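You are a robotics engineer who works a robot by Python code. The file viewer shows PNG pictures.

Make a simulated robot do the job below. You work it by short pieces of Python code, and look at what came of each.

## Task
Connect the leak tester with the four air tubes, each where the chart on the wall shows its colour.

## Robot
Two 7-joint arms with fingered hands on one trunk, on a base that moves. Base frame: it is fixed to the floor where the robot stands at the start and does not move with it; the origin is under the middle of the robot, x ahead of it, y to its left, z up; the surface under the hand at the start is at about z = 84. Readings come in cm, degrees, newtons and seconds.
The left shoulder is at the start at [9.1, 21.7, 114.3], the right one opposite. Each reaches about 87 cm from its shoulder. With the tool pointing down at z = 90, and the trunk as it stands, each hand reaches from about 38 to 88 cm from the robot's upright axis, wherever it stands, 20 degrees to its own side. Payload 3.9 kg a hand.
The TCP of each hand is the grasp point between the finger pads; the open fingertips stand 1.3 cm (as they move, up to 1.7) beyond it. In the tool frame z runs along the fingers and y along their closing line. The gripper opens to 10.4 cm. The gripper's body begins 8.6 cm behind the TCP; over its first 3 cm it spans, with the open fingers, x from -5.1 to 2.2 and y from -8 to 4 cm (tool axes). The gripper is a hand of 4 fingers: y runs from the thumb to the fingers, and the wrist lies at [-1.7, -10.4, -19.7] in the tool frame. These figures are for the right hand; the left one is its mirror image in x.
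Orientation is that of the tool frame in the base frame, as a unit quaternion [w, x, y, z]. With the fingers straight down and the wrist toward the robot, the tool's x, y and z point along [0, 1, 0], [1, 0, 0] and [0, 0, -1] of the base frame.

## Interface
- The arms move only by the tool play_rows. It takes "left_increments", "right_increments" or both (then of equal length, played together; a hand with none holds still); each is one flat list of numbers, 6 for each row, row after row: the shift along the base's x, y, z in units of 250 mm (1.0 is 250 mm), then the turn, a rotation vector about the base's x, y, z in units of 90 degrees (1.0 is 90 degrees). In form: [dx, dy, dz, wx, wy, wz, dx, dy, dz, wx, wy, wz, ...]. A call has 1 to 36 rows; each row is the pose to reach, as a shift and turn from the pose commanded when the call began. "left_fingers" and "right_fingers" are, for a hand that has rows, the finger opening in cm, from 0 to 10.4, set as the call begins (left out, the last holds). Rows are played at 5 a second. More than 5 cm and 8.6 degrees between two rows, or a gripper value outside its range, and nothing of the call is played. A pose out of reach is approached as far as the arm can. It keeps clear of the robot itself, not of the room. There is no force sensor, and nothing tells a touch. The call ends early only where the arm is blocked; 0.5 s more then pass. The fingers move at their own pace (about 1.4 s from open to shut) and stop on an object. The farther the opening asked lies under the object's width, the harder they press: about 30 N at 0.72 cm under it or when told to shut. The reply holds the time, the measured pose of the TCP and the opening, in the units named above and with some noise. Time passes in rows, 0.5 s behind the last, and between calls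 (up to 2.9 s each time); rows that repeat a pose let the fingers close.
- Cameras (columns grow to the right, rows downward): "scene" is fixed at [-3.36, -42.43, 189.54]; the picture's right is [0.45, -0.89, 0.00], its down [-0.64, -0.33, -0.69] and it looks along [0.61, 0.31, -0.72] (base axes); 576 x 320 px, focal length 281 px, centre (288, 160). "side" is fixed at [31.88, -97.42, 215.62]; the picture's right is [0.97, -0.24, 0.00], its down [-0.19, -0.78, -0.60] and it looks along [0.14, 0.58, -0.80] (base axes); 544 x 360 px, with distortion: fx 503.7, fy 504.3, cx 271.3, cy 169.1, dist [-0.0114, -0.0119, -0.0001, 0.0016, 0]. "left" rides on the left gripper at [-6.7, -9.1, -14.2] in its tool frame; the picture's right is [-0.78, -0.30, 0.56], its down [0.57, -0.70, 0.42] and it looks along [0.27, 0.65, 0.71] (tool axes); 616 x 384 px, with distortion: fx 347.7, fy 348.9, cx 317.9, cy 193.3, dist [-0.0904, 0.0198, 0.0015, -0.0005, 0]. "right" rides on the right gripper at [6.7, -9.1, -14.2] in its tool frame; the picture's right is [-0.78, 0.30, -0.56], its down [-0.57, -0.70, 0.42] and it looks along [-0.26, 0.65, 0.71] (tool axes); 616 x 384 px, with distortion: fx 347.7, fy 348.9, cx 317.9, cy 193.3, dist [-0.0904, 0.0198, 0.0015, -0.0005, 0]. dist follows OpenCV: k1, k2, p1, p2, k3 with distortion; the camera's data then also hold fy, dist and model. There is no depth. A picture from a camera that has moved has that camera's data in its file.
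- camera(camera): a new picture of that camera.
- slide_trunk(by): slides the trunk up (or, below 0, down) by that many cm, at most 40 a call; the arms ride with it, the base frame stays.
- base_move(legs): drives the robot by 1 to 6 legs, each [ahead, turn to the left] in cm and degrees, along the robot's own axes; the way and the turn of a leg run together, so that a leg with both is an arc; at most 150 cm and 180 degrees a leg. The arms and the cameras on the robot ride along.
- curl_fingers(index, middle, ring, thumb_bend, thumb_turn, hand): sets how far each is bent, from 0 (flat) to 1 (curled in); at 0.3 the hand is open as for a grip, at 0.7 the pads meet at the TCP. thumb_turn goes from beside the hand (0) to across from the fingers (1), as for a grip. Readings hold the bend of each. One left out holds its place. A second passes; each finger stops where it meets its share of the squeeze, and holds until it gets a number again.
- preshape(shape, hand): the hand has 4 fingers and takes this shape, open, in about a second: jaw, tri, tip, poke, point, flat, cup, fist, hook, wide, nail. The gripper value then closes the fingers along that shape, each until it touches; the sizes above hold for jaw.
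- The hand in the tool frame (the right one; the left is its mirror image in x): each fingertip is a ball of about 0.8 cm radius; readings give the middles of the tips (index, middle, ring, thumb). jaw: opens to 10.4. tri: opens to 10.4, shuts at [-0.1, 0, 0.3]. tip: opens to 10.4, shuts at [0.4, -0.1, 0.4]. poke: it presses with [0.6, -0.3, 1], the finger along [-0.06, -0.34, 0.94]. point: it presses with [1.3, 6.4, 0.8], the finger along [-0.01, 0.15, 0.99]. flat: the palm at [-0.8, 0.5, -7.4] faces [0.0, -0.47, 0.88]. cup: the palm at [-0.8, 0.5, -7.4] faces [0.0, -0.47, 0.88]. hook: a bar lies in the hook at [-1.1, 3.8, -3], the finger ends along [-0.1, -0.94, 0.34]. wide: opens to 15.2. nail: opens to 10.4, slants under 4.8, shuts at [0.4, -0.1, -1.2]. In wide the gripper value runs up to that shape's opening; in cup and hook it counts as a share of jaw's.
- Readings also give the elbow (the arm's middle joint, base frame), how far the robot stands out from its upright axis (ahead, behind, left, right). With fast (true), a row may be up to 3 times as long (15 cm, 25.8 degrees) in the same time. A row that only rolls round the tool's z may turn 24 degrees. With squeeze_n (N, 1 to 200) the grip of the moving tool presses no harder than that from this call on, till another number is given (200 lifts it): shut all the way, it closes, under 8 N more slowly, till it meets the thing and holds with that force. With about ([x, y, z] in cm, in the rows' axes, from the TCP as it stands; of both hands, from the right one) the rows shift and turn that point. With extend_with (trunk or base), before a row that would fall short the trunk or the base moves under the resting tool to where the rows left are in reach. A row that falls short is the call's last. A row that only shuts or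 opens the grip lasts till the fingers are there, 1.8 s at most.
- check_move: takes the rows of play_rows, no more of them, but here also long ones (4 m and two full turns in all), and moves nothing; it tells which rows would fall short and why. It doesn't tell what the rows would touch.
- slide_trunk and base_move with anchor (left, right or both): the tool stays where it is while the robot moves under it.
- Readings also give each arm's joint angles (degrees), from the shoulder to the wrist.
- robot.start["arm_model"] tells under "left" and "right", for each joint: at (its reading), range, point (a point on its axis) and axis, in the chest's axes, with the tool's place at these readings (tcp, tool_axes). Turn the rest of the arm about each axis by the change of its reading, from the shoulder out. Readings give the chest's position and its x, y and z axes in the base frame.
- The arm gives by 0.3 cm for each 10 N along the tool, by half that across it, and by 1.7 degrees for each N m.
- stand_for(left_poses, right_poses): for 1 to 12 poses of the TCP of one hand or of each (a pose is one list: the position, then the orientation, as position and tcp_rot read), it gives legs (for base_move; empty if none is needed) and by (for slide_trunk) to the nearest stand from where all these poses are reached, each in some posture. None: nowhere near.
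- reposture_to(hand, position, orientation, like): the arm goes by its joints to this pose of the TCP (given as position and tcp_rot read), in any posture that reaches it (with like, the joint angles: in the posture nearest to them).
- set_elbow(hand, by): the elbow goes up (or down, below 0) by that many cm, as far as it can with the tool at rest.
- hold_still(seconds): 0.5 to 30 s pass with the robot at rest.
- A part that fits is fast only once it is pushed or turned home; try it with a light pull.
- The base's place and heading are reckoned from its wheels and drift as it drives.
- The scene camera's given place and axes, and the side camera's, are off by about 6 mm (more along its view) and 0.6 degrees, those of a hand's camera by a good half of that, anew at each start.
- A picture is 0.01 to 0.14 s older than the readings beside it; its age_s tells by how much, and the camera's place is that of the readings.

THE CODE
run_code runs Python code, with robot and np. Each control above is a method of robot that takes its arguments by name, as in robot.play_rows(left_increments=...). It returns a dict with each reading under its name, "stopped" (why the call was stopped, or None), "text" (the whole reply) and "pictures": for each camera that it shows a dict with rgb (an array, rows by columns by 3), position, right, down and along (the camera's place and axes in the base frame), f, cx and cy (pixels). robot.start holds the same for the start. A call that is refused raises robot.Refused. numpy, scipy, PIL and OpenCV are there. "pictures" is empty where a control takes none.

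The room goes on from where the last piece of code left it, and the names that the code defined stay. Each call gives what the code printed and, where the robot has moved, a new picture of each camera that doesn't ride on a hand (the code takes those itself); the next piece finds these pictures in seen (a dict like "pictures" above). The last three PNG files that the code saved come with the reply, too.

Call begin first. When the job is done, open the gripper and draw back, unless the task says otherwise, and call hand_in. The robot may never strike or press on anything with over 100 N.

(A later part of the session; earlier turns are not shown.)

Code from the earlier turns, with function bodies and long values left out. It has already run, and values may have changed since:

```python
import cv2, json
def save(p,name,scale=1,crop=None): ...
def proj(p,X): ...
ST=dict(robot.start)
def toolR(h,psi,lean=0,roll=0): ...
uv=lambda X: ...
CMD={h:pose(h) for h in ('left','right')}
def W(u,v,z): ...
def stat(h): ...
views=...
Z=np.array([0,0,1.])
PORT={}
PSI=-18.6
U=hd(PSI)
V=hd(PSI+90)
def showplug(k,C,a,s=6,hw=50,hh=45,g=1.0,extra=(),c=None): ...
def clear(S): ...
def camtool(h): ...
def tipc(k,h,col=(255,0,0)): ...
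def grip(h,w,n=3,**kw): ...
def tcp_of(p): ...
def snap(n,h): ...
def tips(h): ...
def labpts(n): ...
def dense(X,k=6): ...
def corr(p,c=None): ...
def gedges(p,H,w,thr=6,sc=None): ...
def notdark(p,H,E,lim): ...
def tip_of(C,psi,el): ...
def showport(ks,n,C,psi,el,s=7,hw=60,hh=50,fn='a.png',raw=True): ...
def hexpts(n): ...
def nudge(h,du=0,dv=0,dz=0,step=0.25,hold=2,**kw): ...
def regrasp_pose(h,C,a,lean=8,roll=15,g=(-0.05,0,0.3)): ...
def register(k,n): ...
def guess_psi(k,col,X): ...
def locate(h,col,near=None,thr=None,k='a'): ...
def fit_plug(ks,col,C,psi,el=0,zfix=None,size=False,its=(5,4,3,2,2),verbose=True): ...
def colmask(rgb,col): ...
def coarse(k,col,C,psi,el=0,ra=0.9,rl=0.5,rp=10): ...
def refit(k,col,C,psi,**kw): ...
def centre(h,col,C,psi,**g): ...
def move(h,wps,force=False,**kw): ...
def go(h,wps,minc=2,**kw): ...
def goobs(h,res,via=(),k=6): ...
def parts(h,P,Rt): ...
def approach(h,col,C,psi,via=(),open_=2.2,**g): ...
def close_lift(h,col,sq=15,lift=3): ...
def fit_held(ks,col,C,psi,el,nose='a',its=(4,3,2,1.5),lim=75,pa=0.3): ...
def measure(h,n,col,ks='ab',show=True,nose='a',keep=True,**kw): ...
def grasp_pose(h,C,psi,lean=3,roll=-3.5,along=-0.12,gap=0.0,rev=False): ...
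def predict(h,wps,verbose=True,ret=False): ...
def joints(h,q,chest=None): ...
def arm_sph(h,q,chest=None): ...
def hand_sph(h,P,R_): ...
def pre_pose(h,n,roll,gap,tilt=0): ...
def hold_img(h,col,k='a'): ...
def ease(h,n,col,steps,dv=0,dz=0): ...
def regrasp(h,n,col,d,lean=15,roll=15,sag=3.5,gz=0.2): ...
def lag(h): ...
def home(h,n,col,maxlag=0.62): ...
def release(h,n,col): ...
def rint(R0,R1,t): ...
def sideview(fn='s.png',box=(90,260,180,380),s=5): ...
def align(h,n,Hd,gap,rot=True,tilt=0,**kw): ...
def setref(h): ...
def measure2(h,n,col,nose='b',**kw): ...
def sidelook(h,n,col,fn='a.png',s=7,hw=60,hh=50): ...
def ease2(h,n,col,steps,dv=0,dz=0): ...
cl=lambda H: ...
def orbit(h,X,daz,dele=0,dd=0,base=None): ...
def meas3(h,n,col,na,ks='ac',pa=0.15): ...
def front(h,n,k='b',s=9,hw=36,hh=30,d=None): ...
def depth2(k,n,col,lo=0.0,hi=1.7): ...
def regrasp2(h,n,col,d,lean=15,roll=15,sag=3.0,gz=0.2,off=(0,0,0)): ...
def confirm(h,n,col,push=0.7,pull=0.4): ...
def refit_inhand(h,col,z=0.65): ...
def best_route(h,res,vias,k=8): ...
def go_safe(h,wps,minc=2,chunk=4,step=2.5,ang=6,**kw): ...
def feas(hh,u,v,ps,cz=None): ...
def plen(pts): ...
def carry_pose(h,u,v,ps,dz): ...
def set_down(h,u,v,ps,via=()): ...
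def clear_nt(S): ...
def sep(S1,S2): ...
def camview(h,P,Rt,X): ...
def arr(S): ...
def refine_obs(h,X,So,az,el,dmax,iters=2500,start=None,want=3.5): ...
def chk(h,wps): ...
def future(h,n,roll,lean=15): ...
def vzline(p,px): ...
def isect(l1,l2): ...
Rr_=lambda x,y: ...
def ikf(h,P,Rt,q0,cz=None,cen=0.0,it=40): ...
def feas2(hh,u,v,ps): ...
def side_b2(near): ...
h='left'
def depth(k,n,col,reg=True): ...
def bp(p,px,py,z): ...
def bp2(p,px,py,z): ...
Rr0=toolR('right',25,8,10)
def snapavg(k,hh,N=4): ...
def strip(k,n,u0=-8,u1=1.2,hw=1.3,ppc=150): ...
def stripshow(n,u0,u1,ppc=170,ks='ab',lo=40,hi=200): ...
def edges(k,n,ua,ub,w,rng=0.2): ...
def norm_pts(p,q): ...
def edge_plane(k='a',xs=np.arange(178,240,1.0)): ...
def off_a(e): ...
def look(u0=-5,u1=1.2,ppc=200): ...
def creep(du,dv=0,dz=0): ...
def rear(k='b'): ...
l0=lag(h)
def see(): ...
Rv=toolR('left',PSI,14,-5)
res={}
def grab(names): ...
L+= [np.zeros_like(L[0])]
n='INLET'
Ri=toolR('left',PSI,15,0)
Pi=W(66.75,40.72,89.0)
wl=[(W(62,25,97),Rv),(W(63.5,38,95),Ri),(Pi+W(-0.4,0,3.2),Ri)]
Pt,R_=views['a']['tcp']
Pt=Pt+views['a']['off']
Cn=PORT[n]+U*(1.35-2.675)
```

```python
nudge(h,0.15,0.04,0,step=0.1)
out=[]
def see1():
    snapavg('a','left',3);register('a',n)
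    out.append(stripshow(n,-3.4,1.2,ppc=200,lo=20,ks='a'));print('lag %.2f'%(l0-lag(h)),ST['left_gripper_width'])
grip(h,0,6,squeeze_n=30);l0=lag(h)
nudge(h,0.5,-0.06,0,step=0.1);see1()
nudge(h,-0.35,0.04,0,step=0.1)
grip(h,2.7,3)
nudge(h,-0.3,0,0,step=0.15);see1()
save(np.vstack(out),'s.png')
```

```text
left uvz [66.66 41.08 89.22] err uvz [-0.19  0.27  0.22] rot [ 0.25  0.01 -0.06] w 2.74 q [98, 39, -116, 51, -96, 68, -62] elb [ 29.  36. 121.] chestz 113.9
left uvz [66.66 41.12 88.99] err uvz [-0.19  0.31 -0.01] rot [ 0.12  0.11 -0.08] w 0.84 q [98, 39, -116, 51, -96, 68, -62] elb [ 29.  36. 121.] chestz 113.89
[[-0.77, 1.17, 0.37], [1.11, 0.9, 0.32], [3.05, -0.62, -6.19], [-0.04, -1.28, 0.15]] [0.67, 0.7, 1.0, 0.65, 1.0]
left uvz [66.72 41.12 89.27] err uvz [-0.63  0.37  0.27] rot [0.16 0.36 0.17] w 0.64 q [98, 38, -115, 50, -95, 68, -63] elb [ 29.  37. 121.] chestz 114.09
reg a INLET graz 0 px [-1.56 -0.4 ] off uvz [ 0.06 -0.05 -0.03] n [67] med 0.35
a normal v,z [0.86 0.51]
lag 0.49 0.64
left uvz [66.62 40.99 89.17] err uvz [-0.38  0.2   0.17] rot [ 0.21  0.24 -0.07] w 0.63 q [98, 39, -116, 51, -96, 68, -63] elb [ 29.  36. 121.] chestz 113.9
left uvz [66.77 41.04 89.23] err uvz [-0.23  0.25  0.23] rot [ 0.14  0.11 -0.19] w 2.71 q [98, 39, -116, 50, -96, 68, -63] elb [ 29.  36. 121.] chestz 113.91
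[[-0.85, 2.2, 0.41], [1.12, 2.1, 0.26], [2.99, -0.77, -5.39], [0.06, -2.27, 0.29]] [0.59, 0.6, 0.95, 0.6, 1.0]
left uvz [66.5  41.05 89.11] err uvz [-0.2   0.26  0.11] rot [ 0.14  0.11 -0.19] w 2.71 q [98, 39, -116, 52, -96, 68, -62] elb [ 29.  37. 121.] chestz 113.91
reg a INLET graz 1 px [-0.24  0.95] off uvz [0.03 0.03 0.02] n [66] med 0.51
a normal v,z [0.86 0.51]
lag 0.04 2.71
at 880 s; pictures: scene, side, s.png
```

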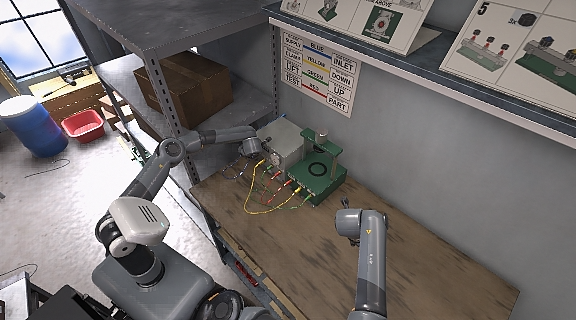

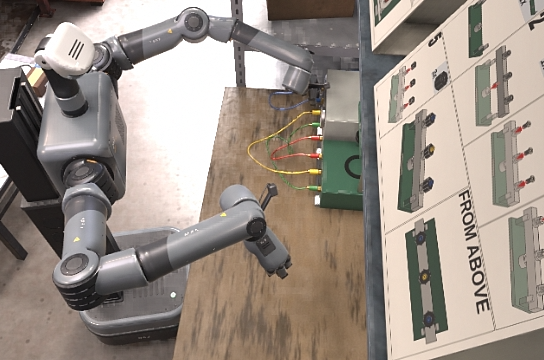

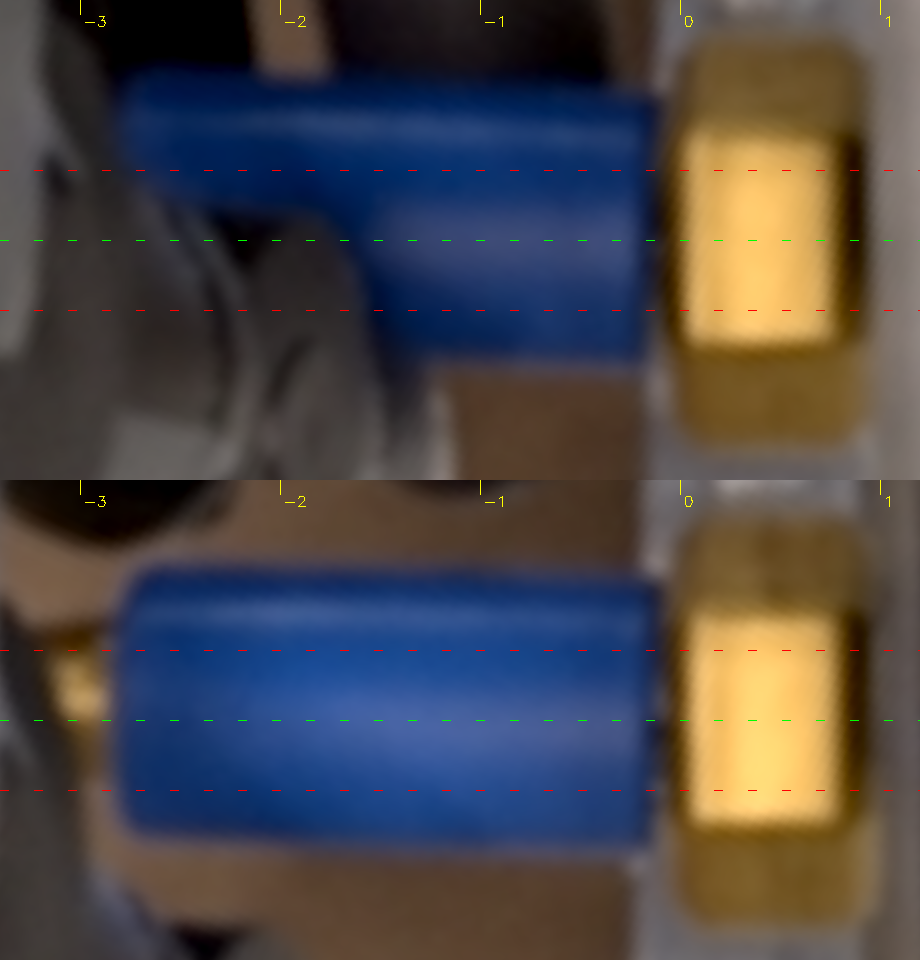

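```python
P0=CMD[h][0]
go(h,[(P0+W(-0.3,0,3.2),Ri)],minc=1.0,step=0.6,ang=3)
go(h,[(W(62,36,97),Ri),(W(54,28,101),toolR('left',PSI,10,0)),(W(48,25,104),toolR('left',PSI,8,0))],minc=1.5,step=2,ang=5)
go('right',[(W(52,-27,105),Rr0)])
grip('left',8,7);grip('right',8,7)
robot.hold_still(seconds=3)
snapavg('a','left',3)
save(cv2.resize(views['a']['rgb'],None,fx=2,fy=2,interpolation=cv2.INTER_CUBIC),'l.png')
sideview(box=(60,240,190,370),s=6)
sc=robot.camera(camera='scene')['pictures']['scene']['rgb']
s0=robot.start['pictures']['scene']['rgb']
save(np.vstack([cv2.resize(x,None,fx=2,fy=2,interpolation=cv2.INTER_CUBIC) for x in (s0,sc)]),'c.png')
```

```text
left clear (1.6, 'tester', [66.0, 41.0, 91.0]) other arm 43.2 ikerr 0.0 q [ 101.   41. -115.   54.  -95.   70.  -63.]
left uvz [66.22 41.08 92.19] err uvz [-0.18  0.29 -0.01] rot [ 0.15 -0.   -0.19] w 2.71 q [101, 42, -115, 54, -95, 70, -63] elb [ 28.  37. 123.] chestz 113.9
left clear (3.2, 'tester', [65.0, 39.0, 94.0]) other arm 29.1 ikerr 0.0 q [ 125.   54. -111.   99.  -85.   94.  -43.]
left uvz [ 47.8   25.25 104.02] err uvz [-0.2   0.25  0.02] rot [ 0.16  0.   -0.2 ] w 2.71 q [126, 54, -112, 100, -84, 94, -43] elb [ 21.  38. 135.] chestz 114.04
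right clear (18.4, 'table', [56.0, -27.0, 104.0]) other arm 27.6 ikerr 0.0 q [104. 119. -93. 120. -96.  84. -96.]
right uvz [ 52.02 -26.88 104.97] err uvz [ 0.02  0.12 -0.03] rot [ 0.28 -0.2  -0.28] w 2.12 q [103, 119, -91, 120, -96, 84, -95] elb [ 18. -47. 124.] chestz 114.04
left uvz [ 47.85  25.24 104.  ] err uvz [-0.15  0.24  0.  ] rot [ 0.27  0.02 -0.08] w 8.27 q [126, 54, -112, 100, -84, 94, -43] elb [ 21.  38. 135.] chestz 114.04
[[-1.11, 4.82, 0.42], [1.13, 4.83, 0.26], [2.99, -0.77, -5.39], [-0.02, -4.87, 0.34]] [0.39, 0.39, 0.95, 0.38, 0.99]
right uvz [ 52.06 -26.8  105.03] err uvz [0.06 0.2  0.03] rot [ 0.16 -0.02 -0.14] w 8.05 q [103, 119, -91, 120, -96, 84, -95] elb [ 18. -47. 124.] chestz 114.04
[[1.1, 4.86, 0.43], [-1.09, 4.82, 0.42], [-2.98, -0.7, -5.45], [-0.05, -4.84, 0.33]] [0.39, 0.39, 0.95, 0.39, 0.99]
at 893 s; pictures: scene, side, l.png, s.png, c.png
```

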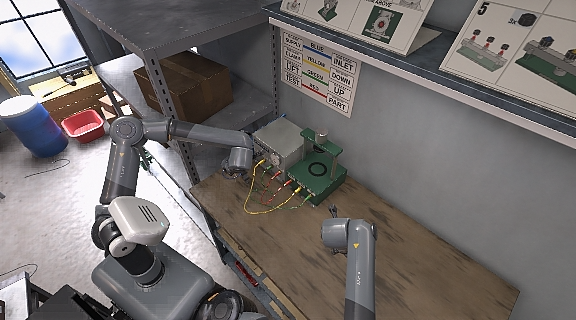

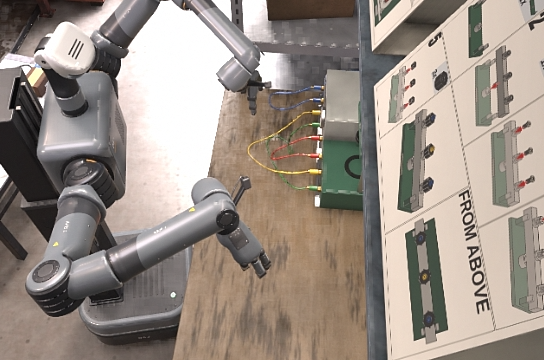

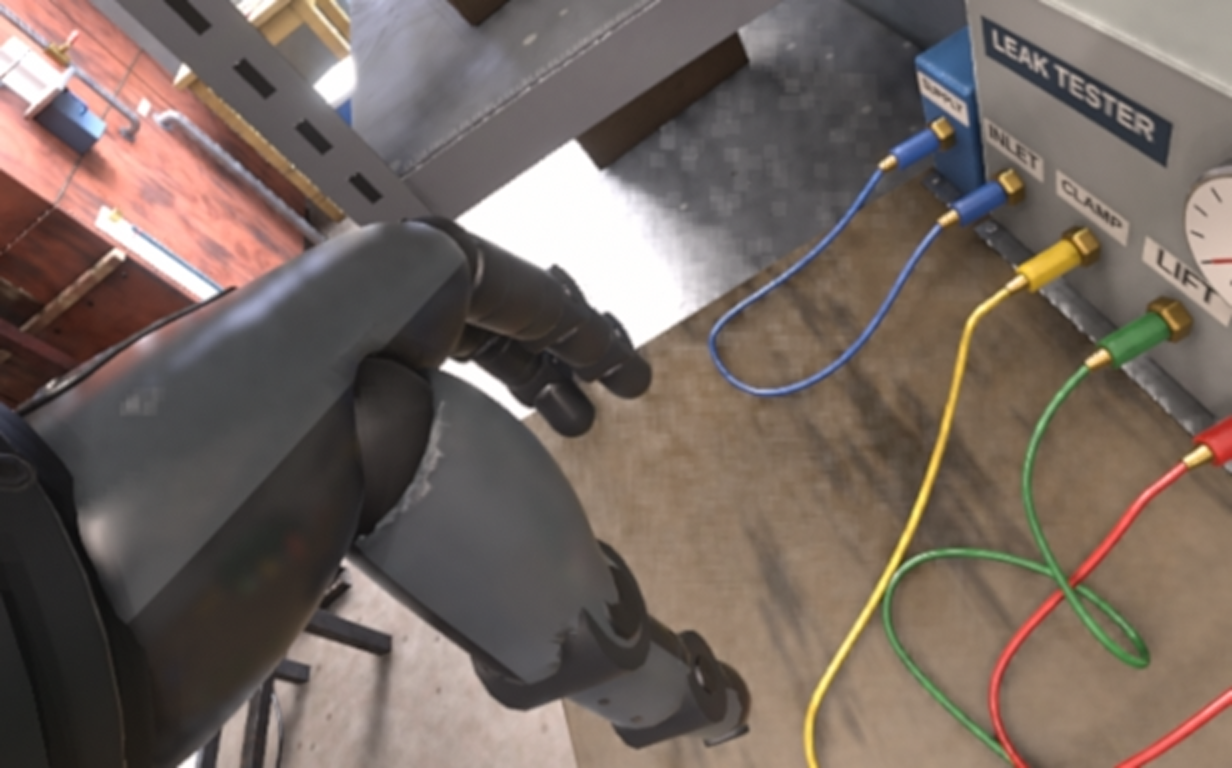

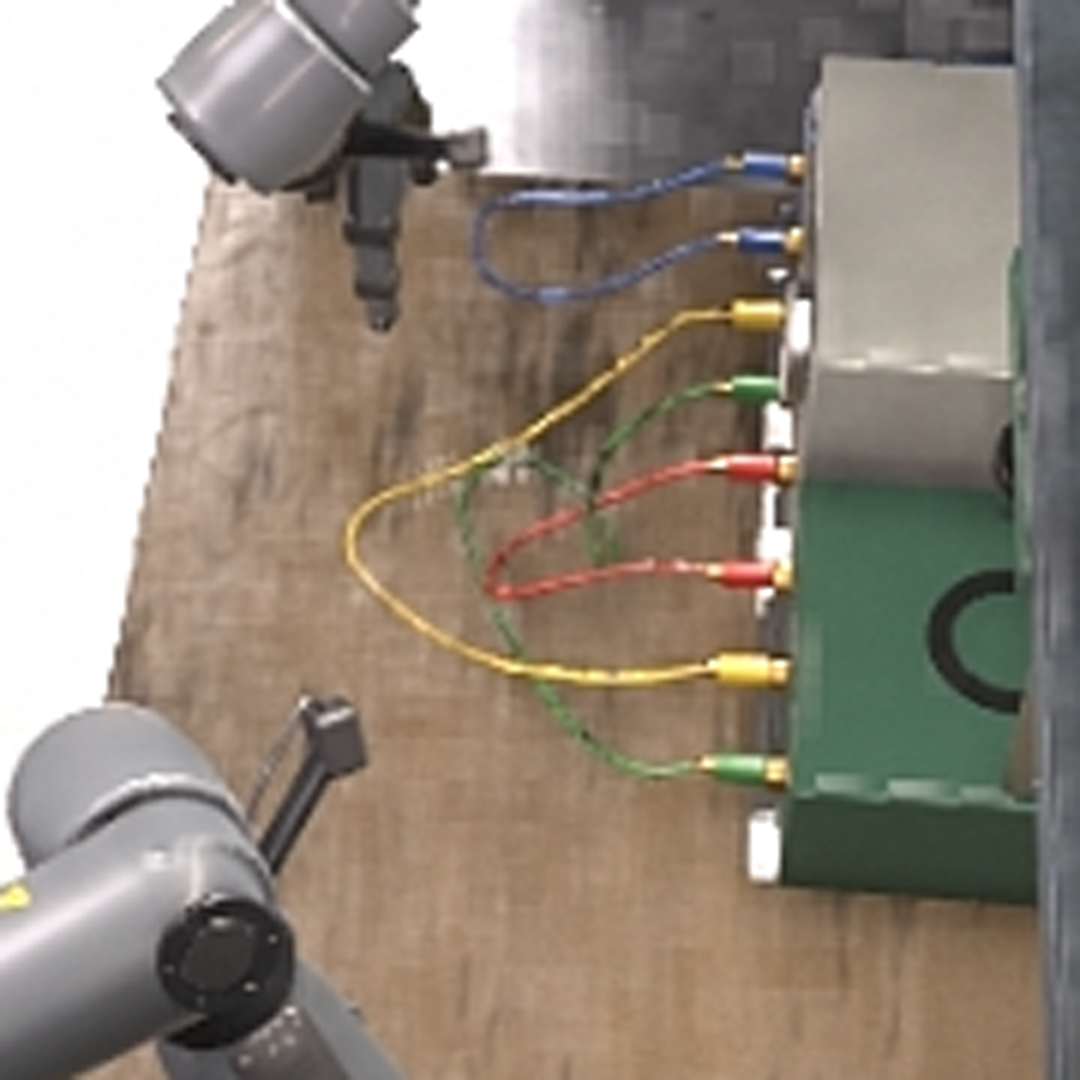

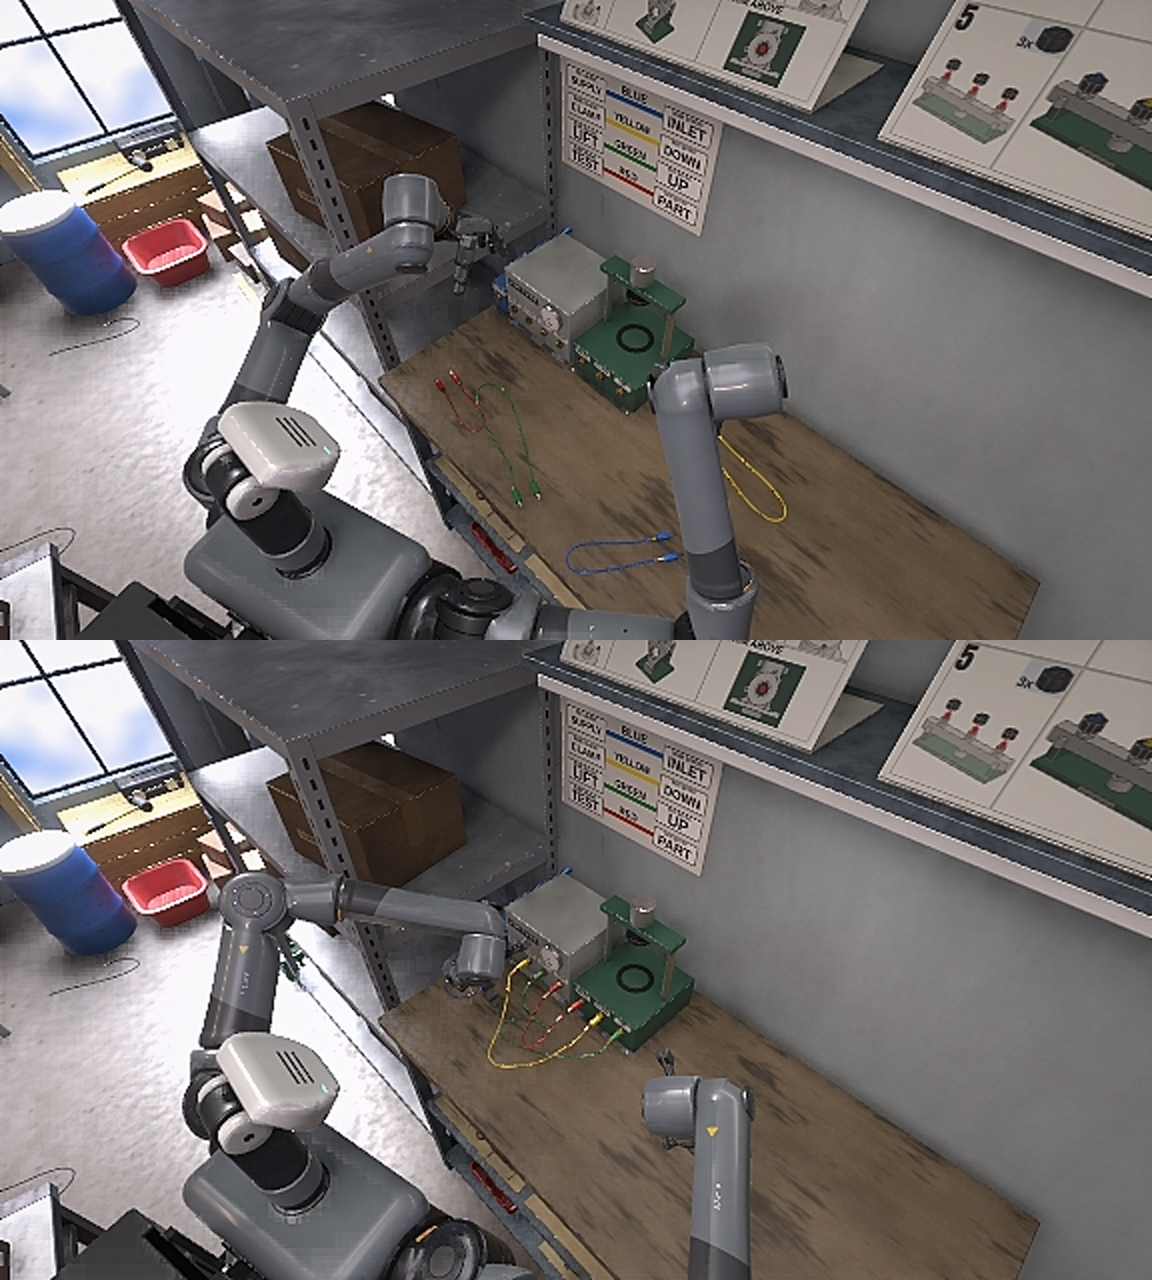

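```python
snapavg('b','right',4);views['b']['off']=np.zeros(3);p=corr(views['b'])
def face(p,src,v0,v1,z0=86,z1=95,ppc=36):
    vs=np.arange(v0,v1,-1/ppc);zs=np.arange(z1,z0,-1/ppc)
    X=U*69.6+vs[None,:,None]*V+zs[:,None,None]*Z
    q=np.array(proj(p,X.reshape(-1,3))).reshape(len(zs),len(vs),2).astype(np.float32)
    return np.clip(cv2.remap(src,q[...,0],q[...,1],cv2.INTER_CUBIC)*1.5,0,255).astype(np.uint8)
save(face(p,views['b']['f32'],30,-1),'f.png')
save(cv2.resize(views['b']['rgb'],None,fx=2,fy=2,interpolation=cv2.INTER_CUBIC),'r.png')
```

```text
at 893 s; pictures: f.png, r.png
```

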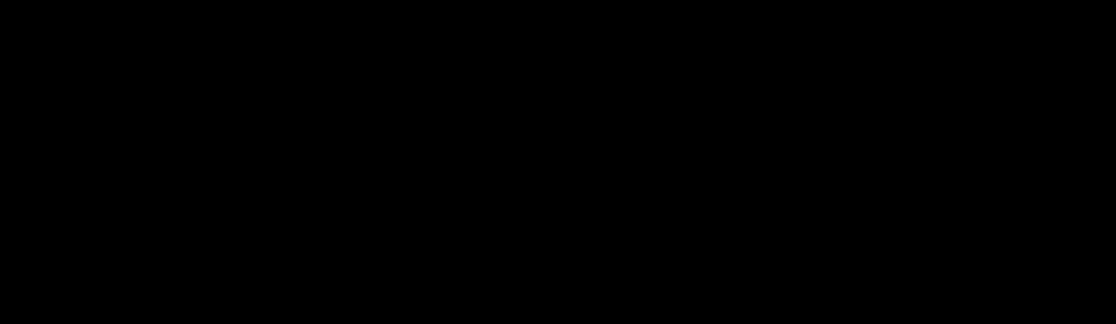

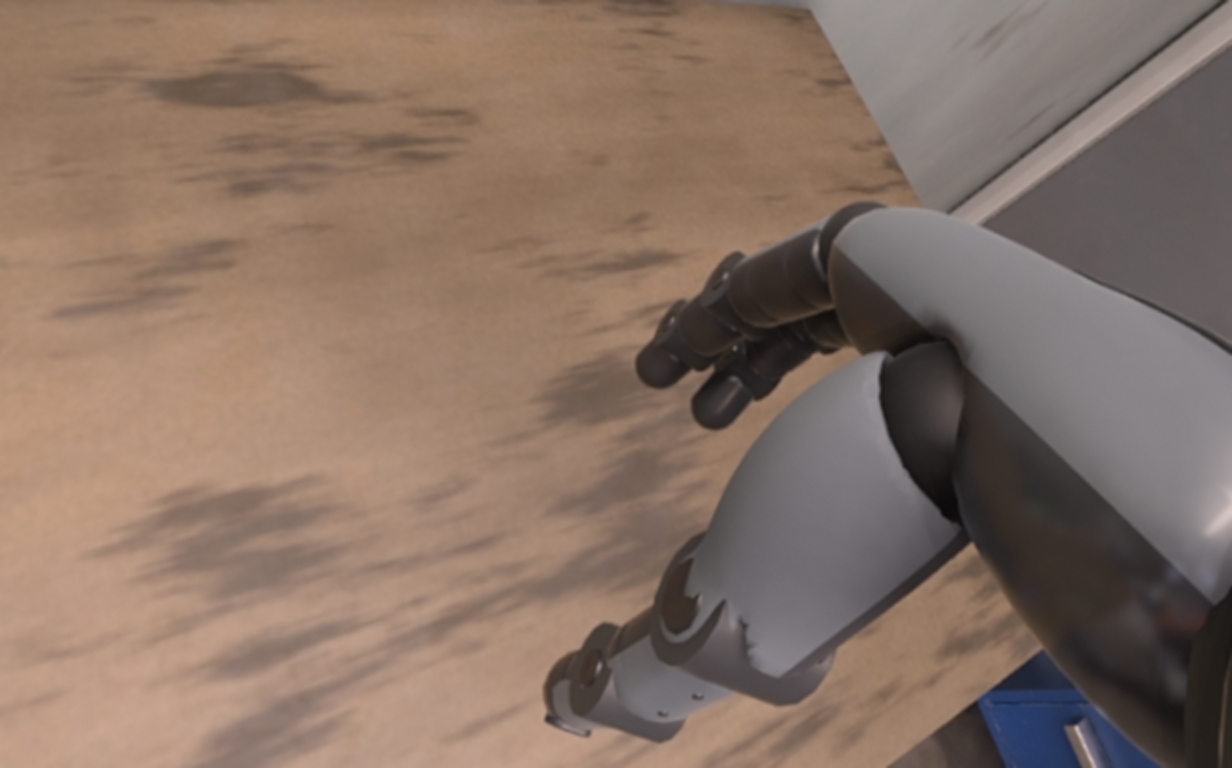

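```python
Rl=toolR('left',PSI-25,22,0)
go(h,[(W(50,13,102),Rl)],minc=4,step=2,ang=5)
snapavg('a','left',4);views['a']['off']=np.zeros(3);p=corr(views['a'])
save(face(p,views['a']['f32'],33,-1),'f.png')
save(cv2.resize(views['a']['rgb'],None,fx=2,fy=2,interpolation=cv2.INTER_CUBIC),'l.png')
```

```text
left clear (13.0, 'rackfront', [21.0, 37.0, 135.0]) other arm 19.6 ikerr 0.0 q [ 127.   46. -106.  108.  -97.   78.  -36.]
left uvz [ 49.76  13.35 102.16] err uvz [-0.24  0.35  0.16] rot [-0.03 -0.1   0.04] w 8.27 q [127, 47, -106, 109, -97, 78, -36] elb [ 23.  34. 135.] chestz 114.04
at 895 s; pictures: scene, side, f.png, l.png
```

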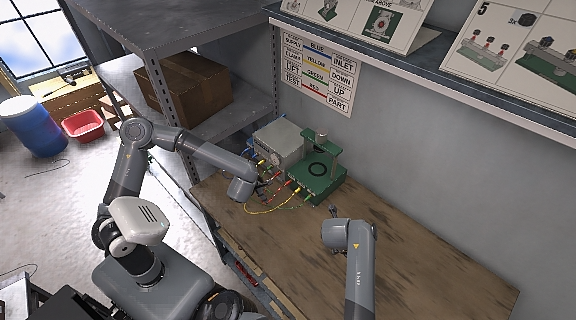

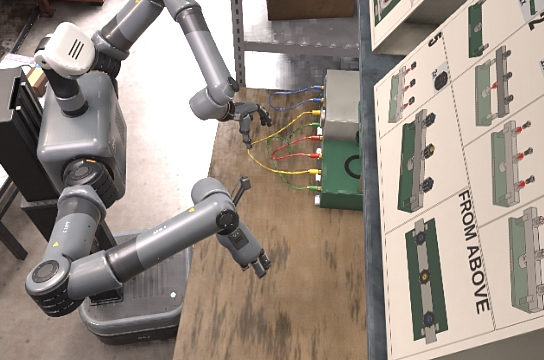

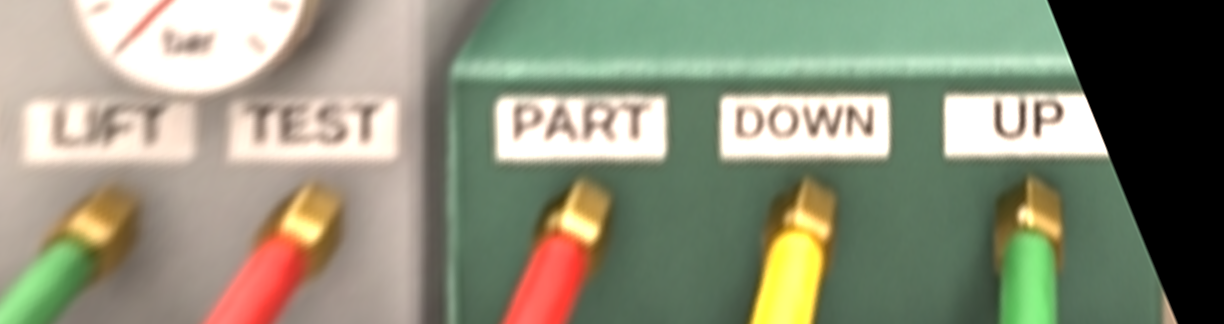

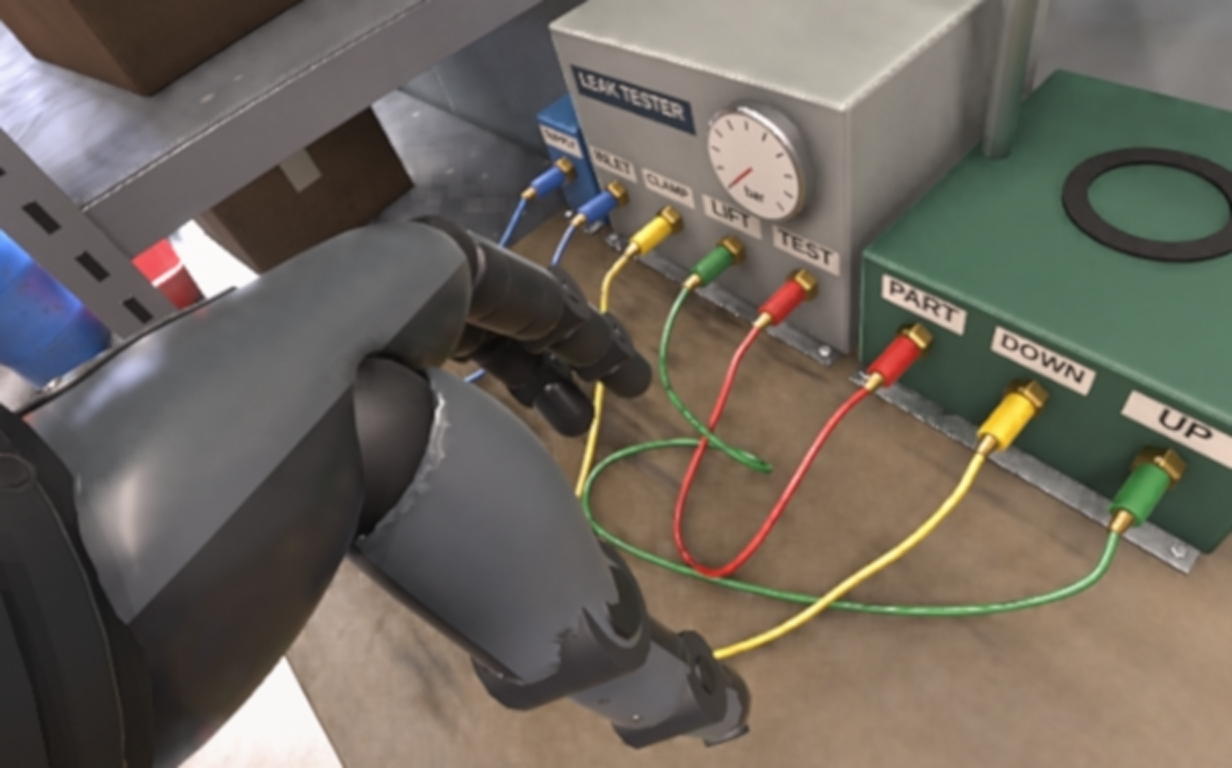

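```python
go(h,[(W(46,21,106),toolR('left',PSI-5,8,0))],minc=4,step=2,ang=5)
robot.hold_still(seconds=2)
stat('left');stat('right')
```

```text
left clear (13.9, 'post', [22.0, 35.0, 135.0]) other arm 20.9 ikerr 0.0 q [ 129.   52. -109.  102.  -82.   95.  -43.]
left uvz [ 45.87  21.29 106.05] err uvz [-0.13  0.29  0.05] rot [ 0.15  0.05 -0.11] w 8.27 q [130, 53, -109, 103, -82, 95, -42] elb [ 21.  37. 136.] chestz 114.07
left uvz [ 45.87  21.29 106.05] err uvz [-0.13  0.29  0.05] rot [ 0.15  0.05 -0.11] w 8.27 q [130, 53, -109, 103, -82, 95, -42] elb [ 21.  37. 136.] chestz 114.07
right uvz [ 52.02 -26.83 105.01] err uvz [0.02 0.17 0.01] rot [ 0.16 -0.02 -0.14] w 8.05 q [103, 119, -91, 120, -96, 84, -95] elb [ 17. -47. 124.] chestz 114.07
at 899 s; pictures: scene, side
```

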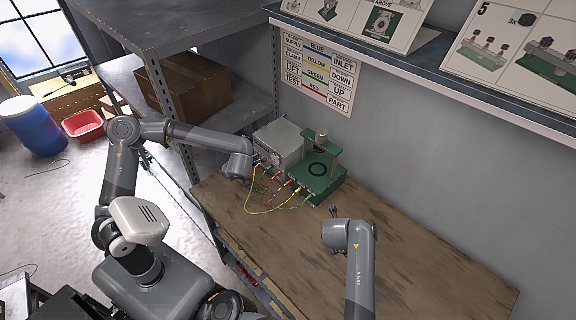

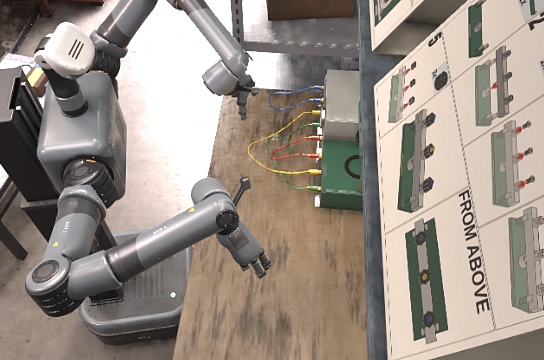

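Request:
hand_in()

```text
Handed in.
```

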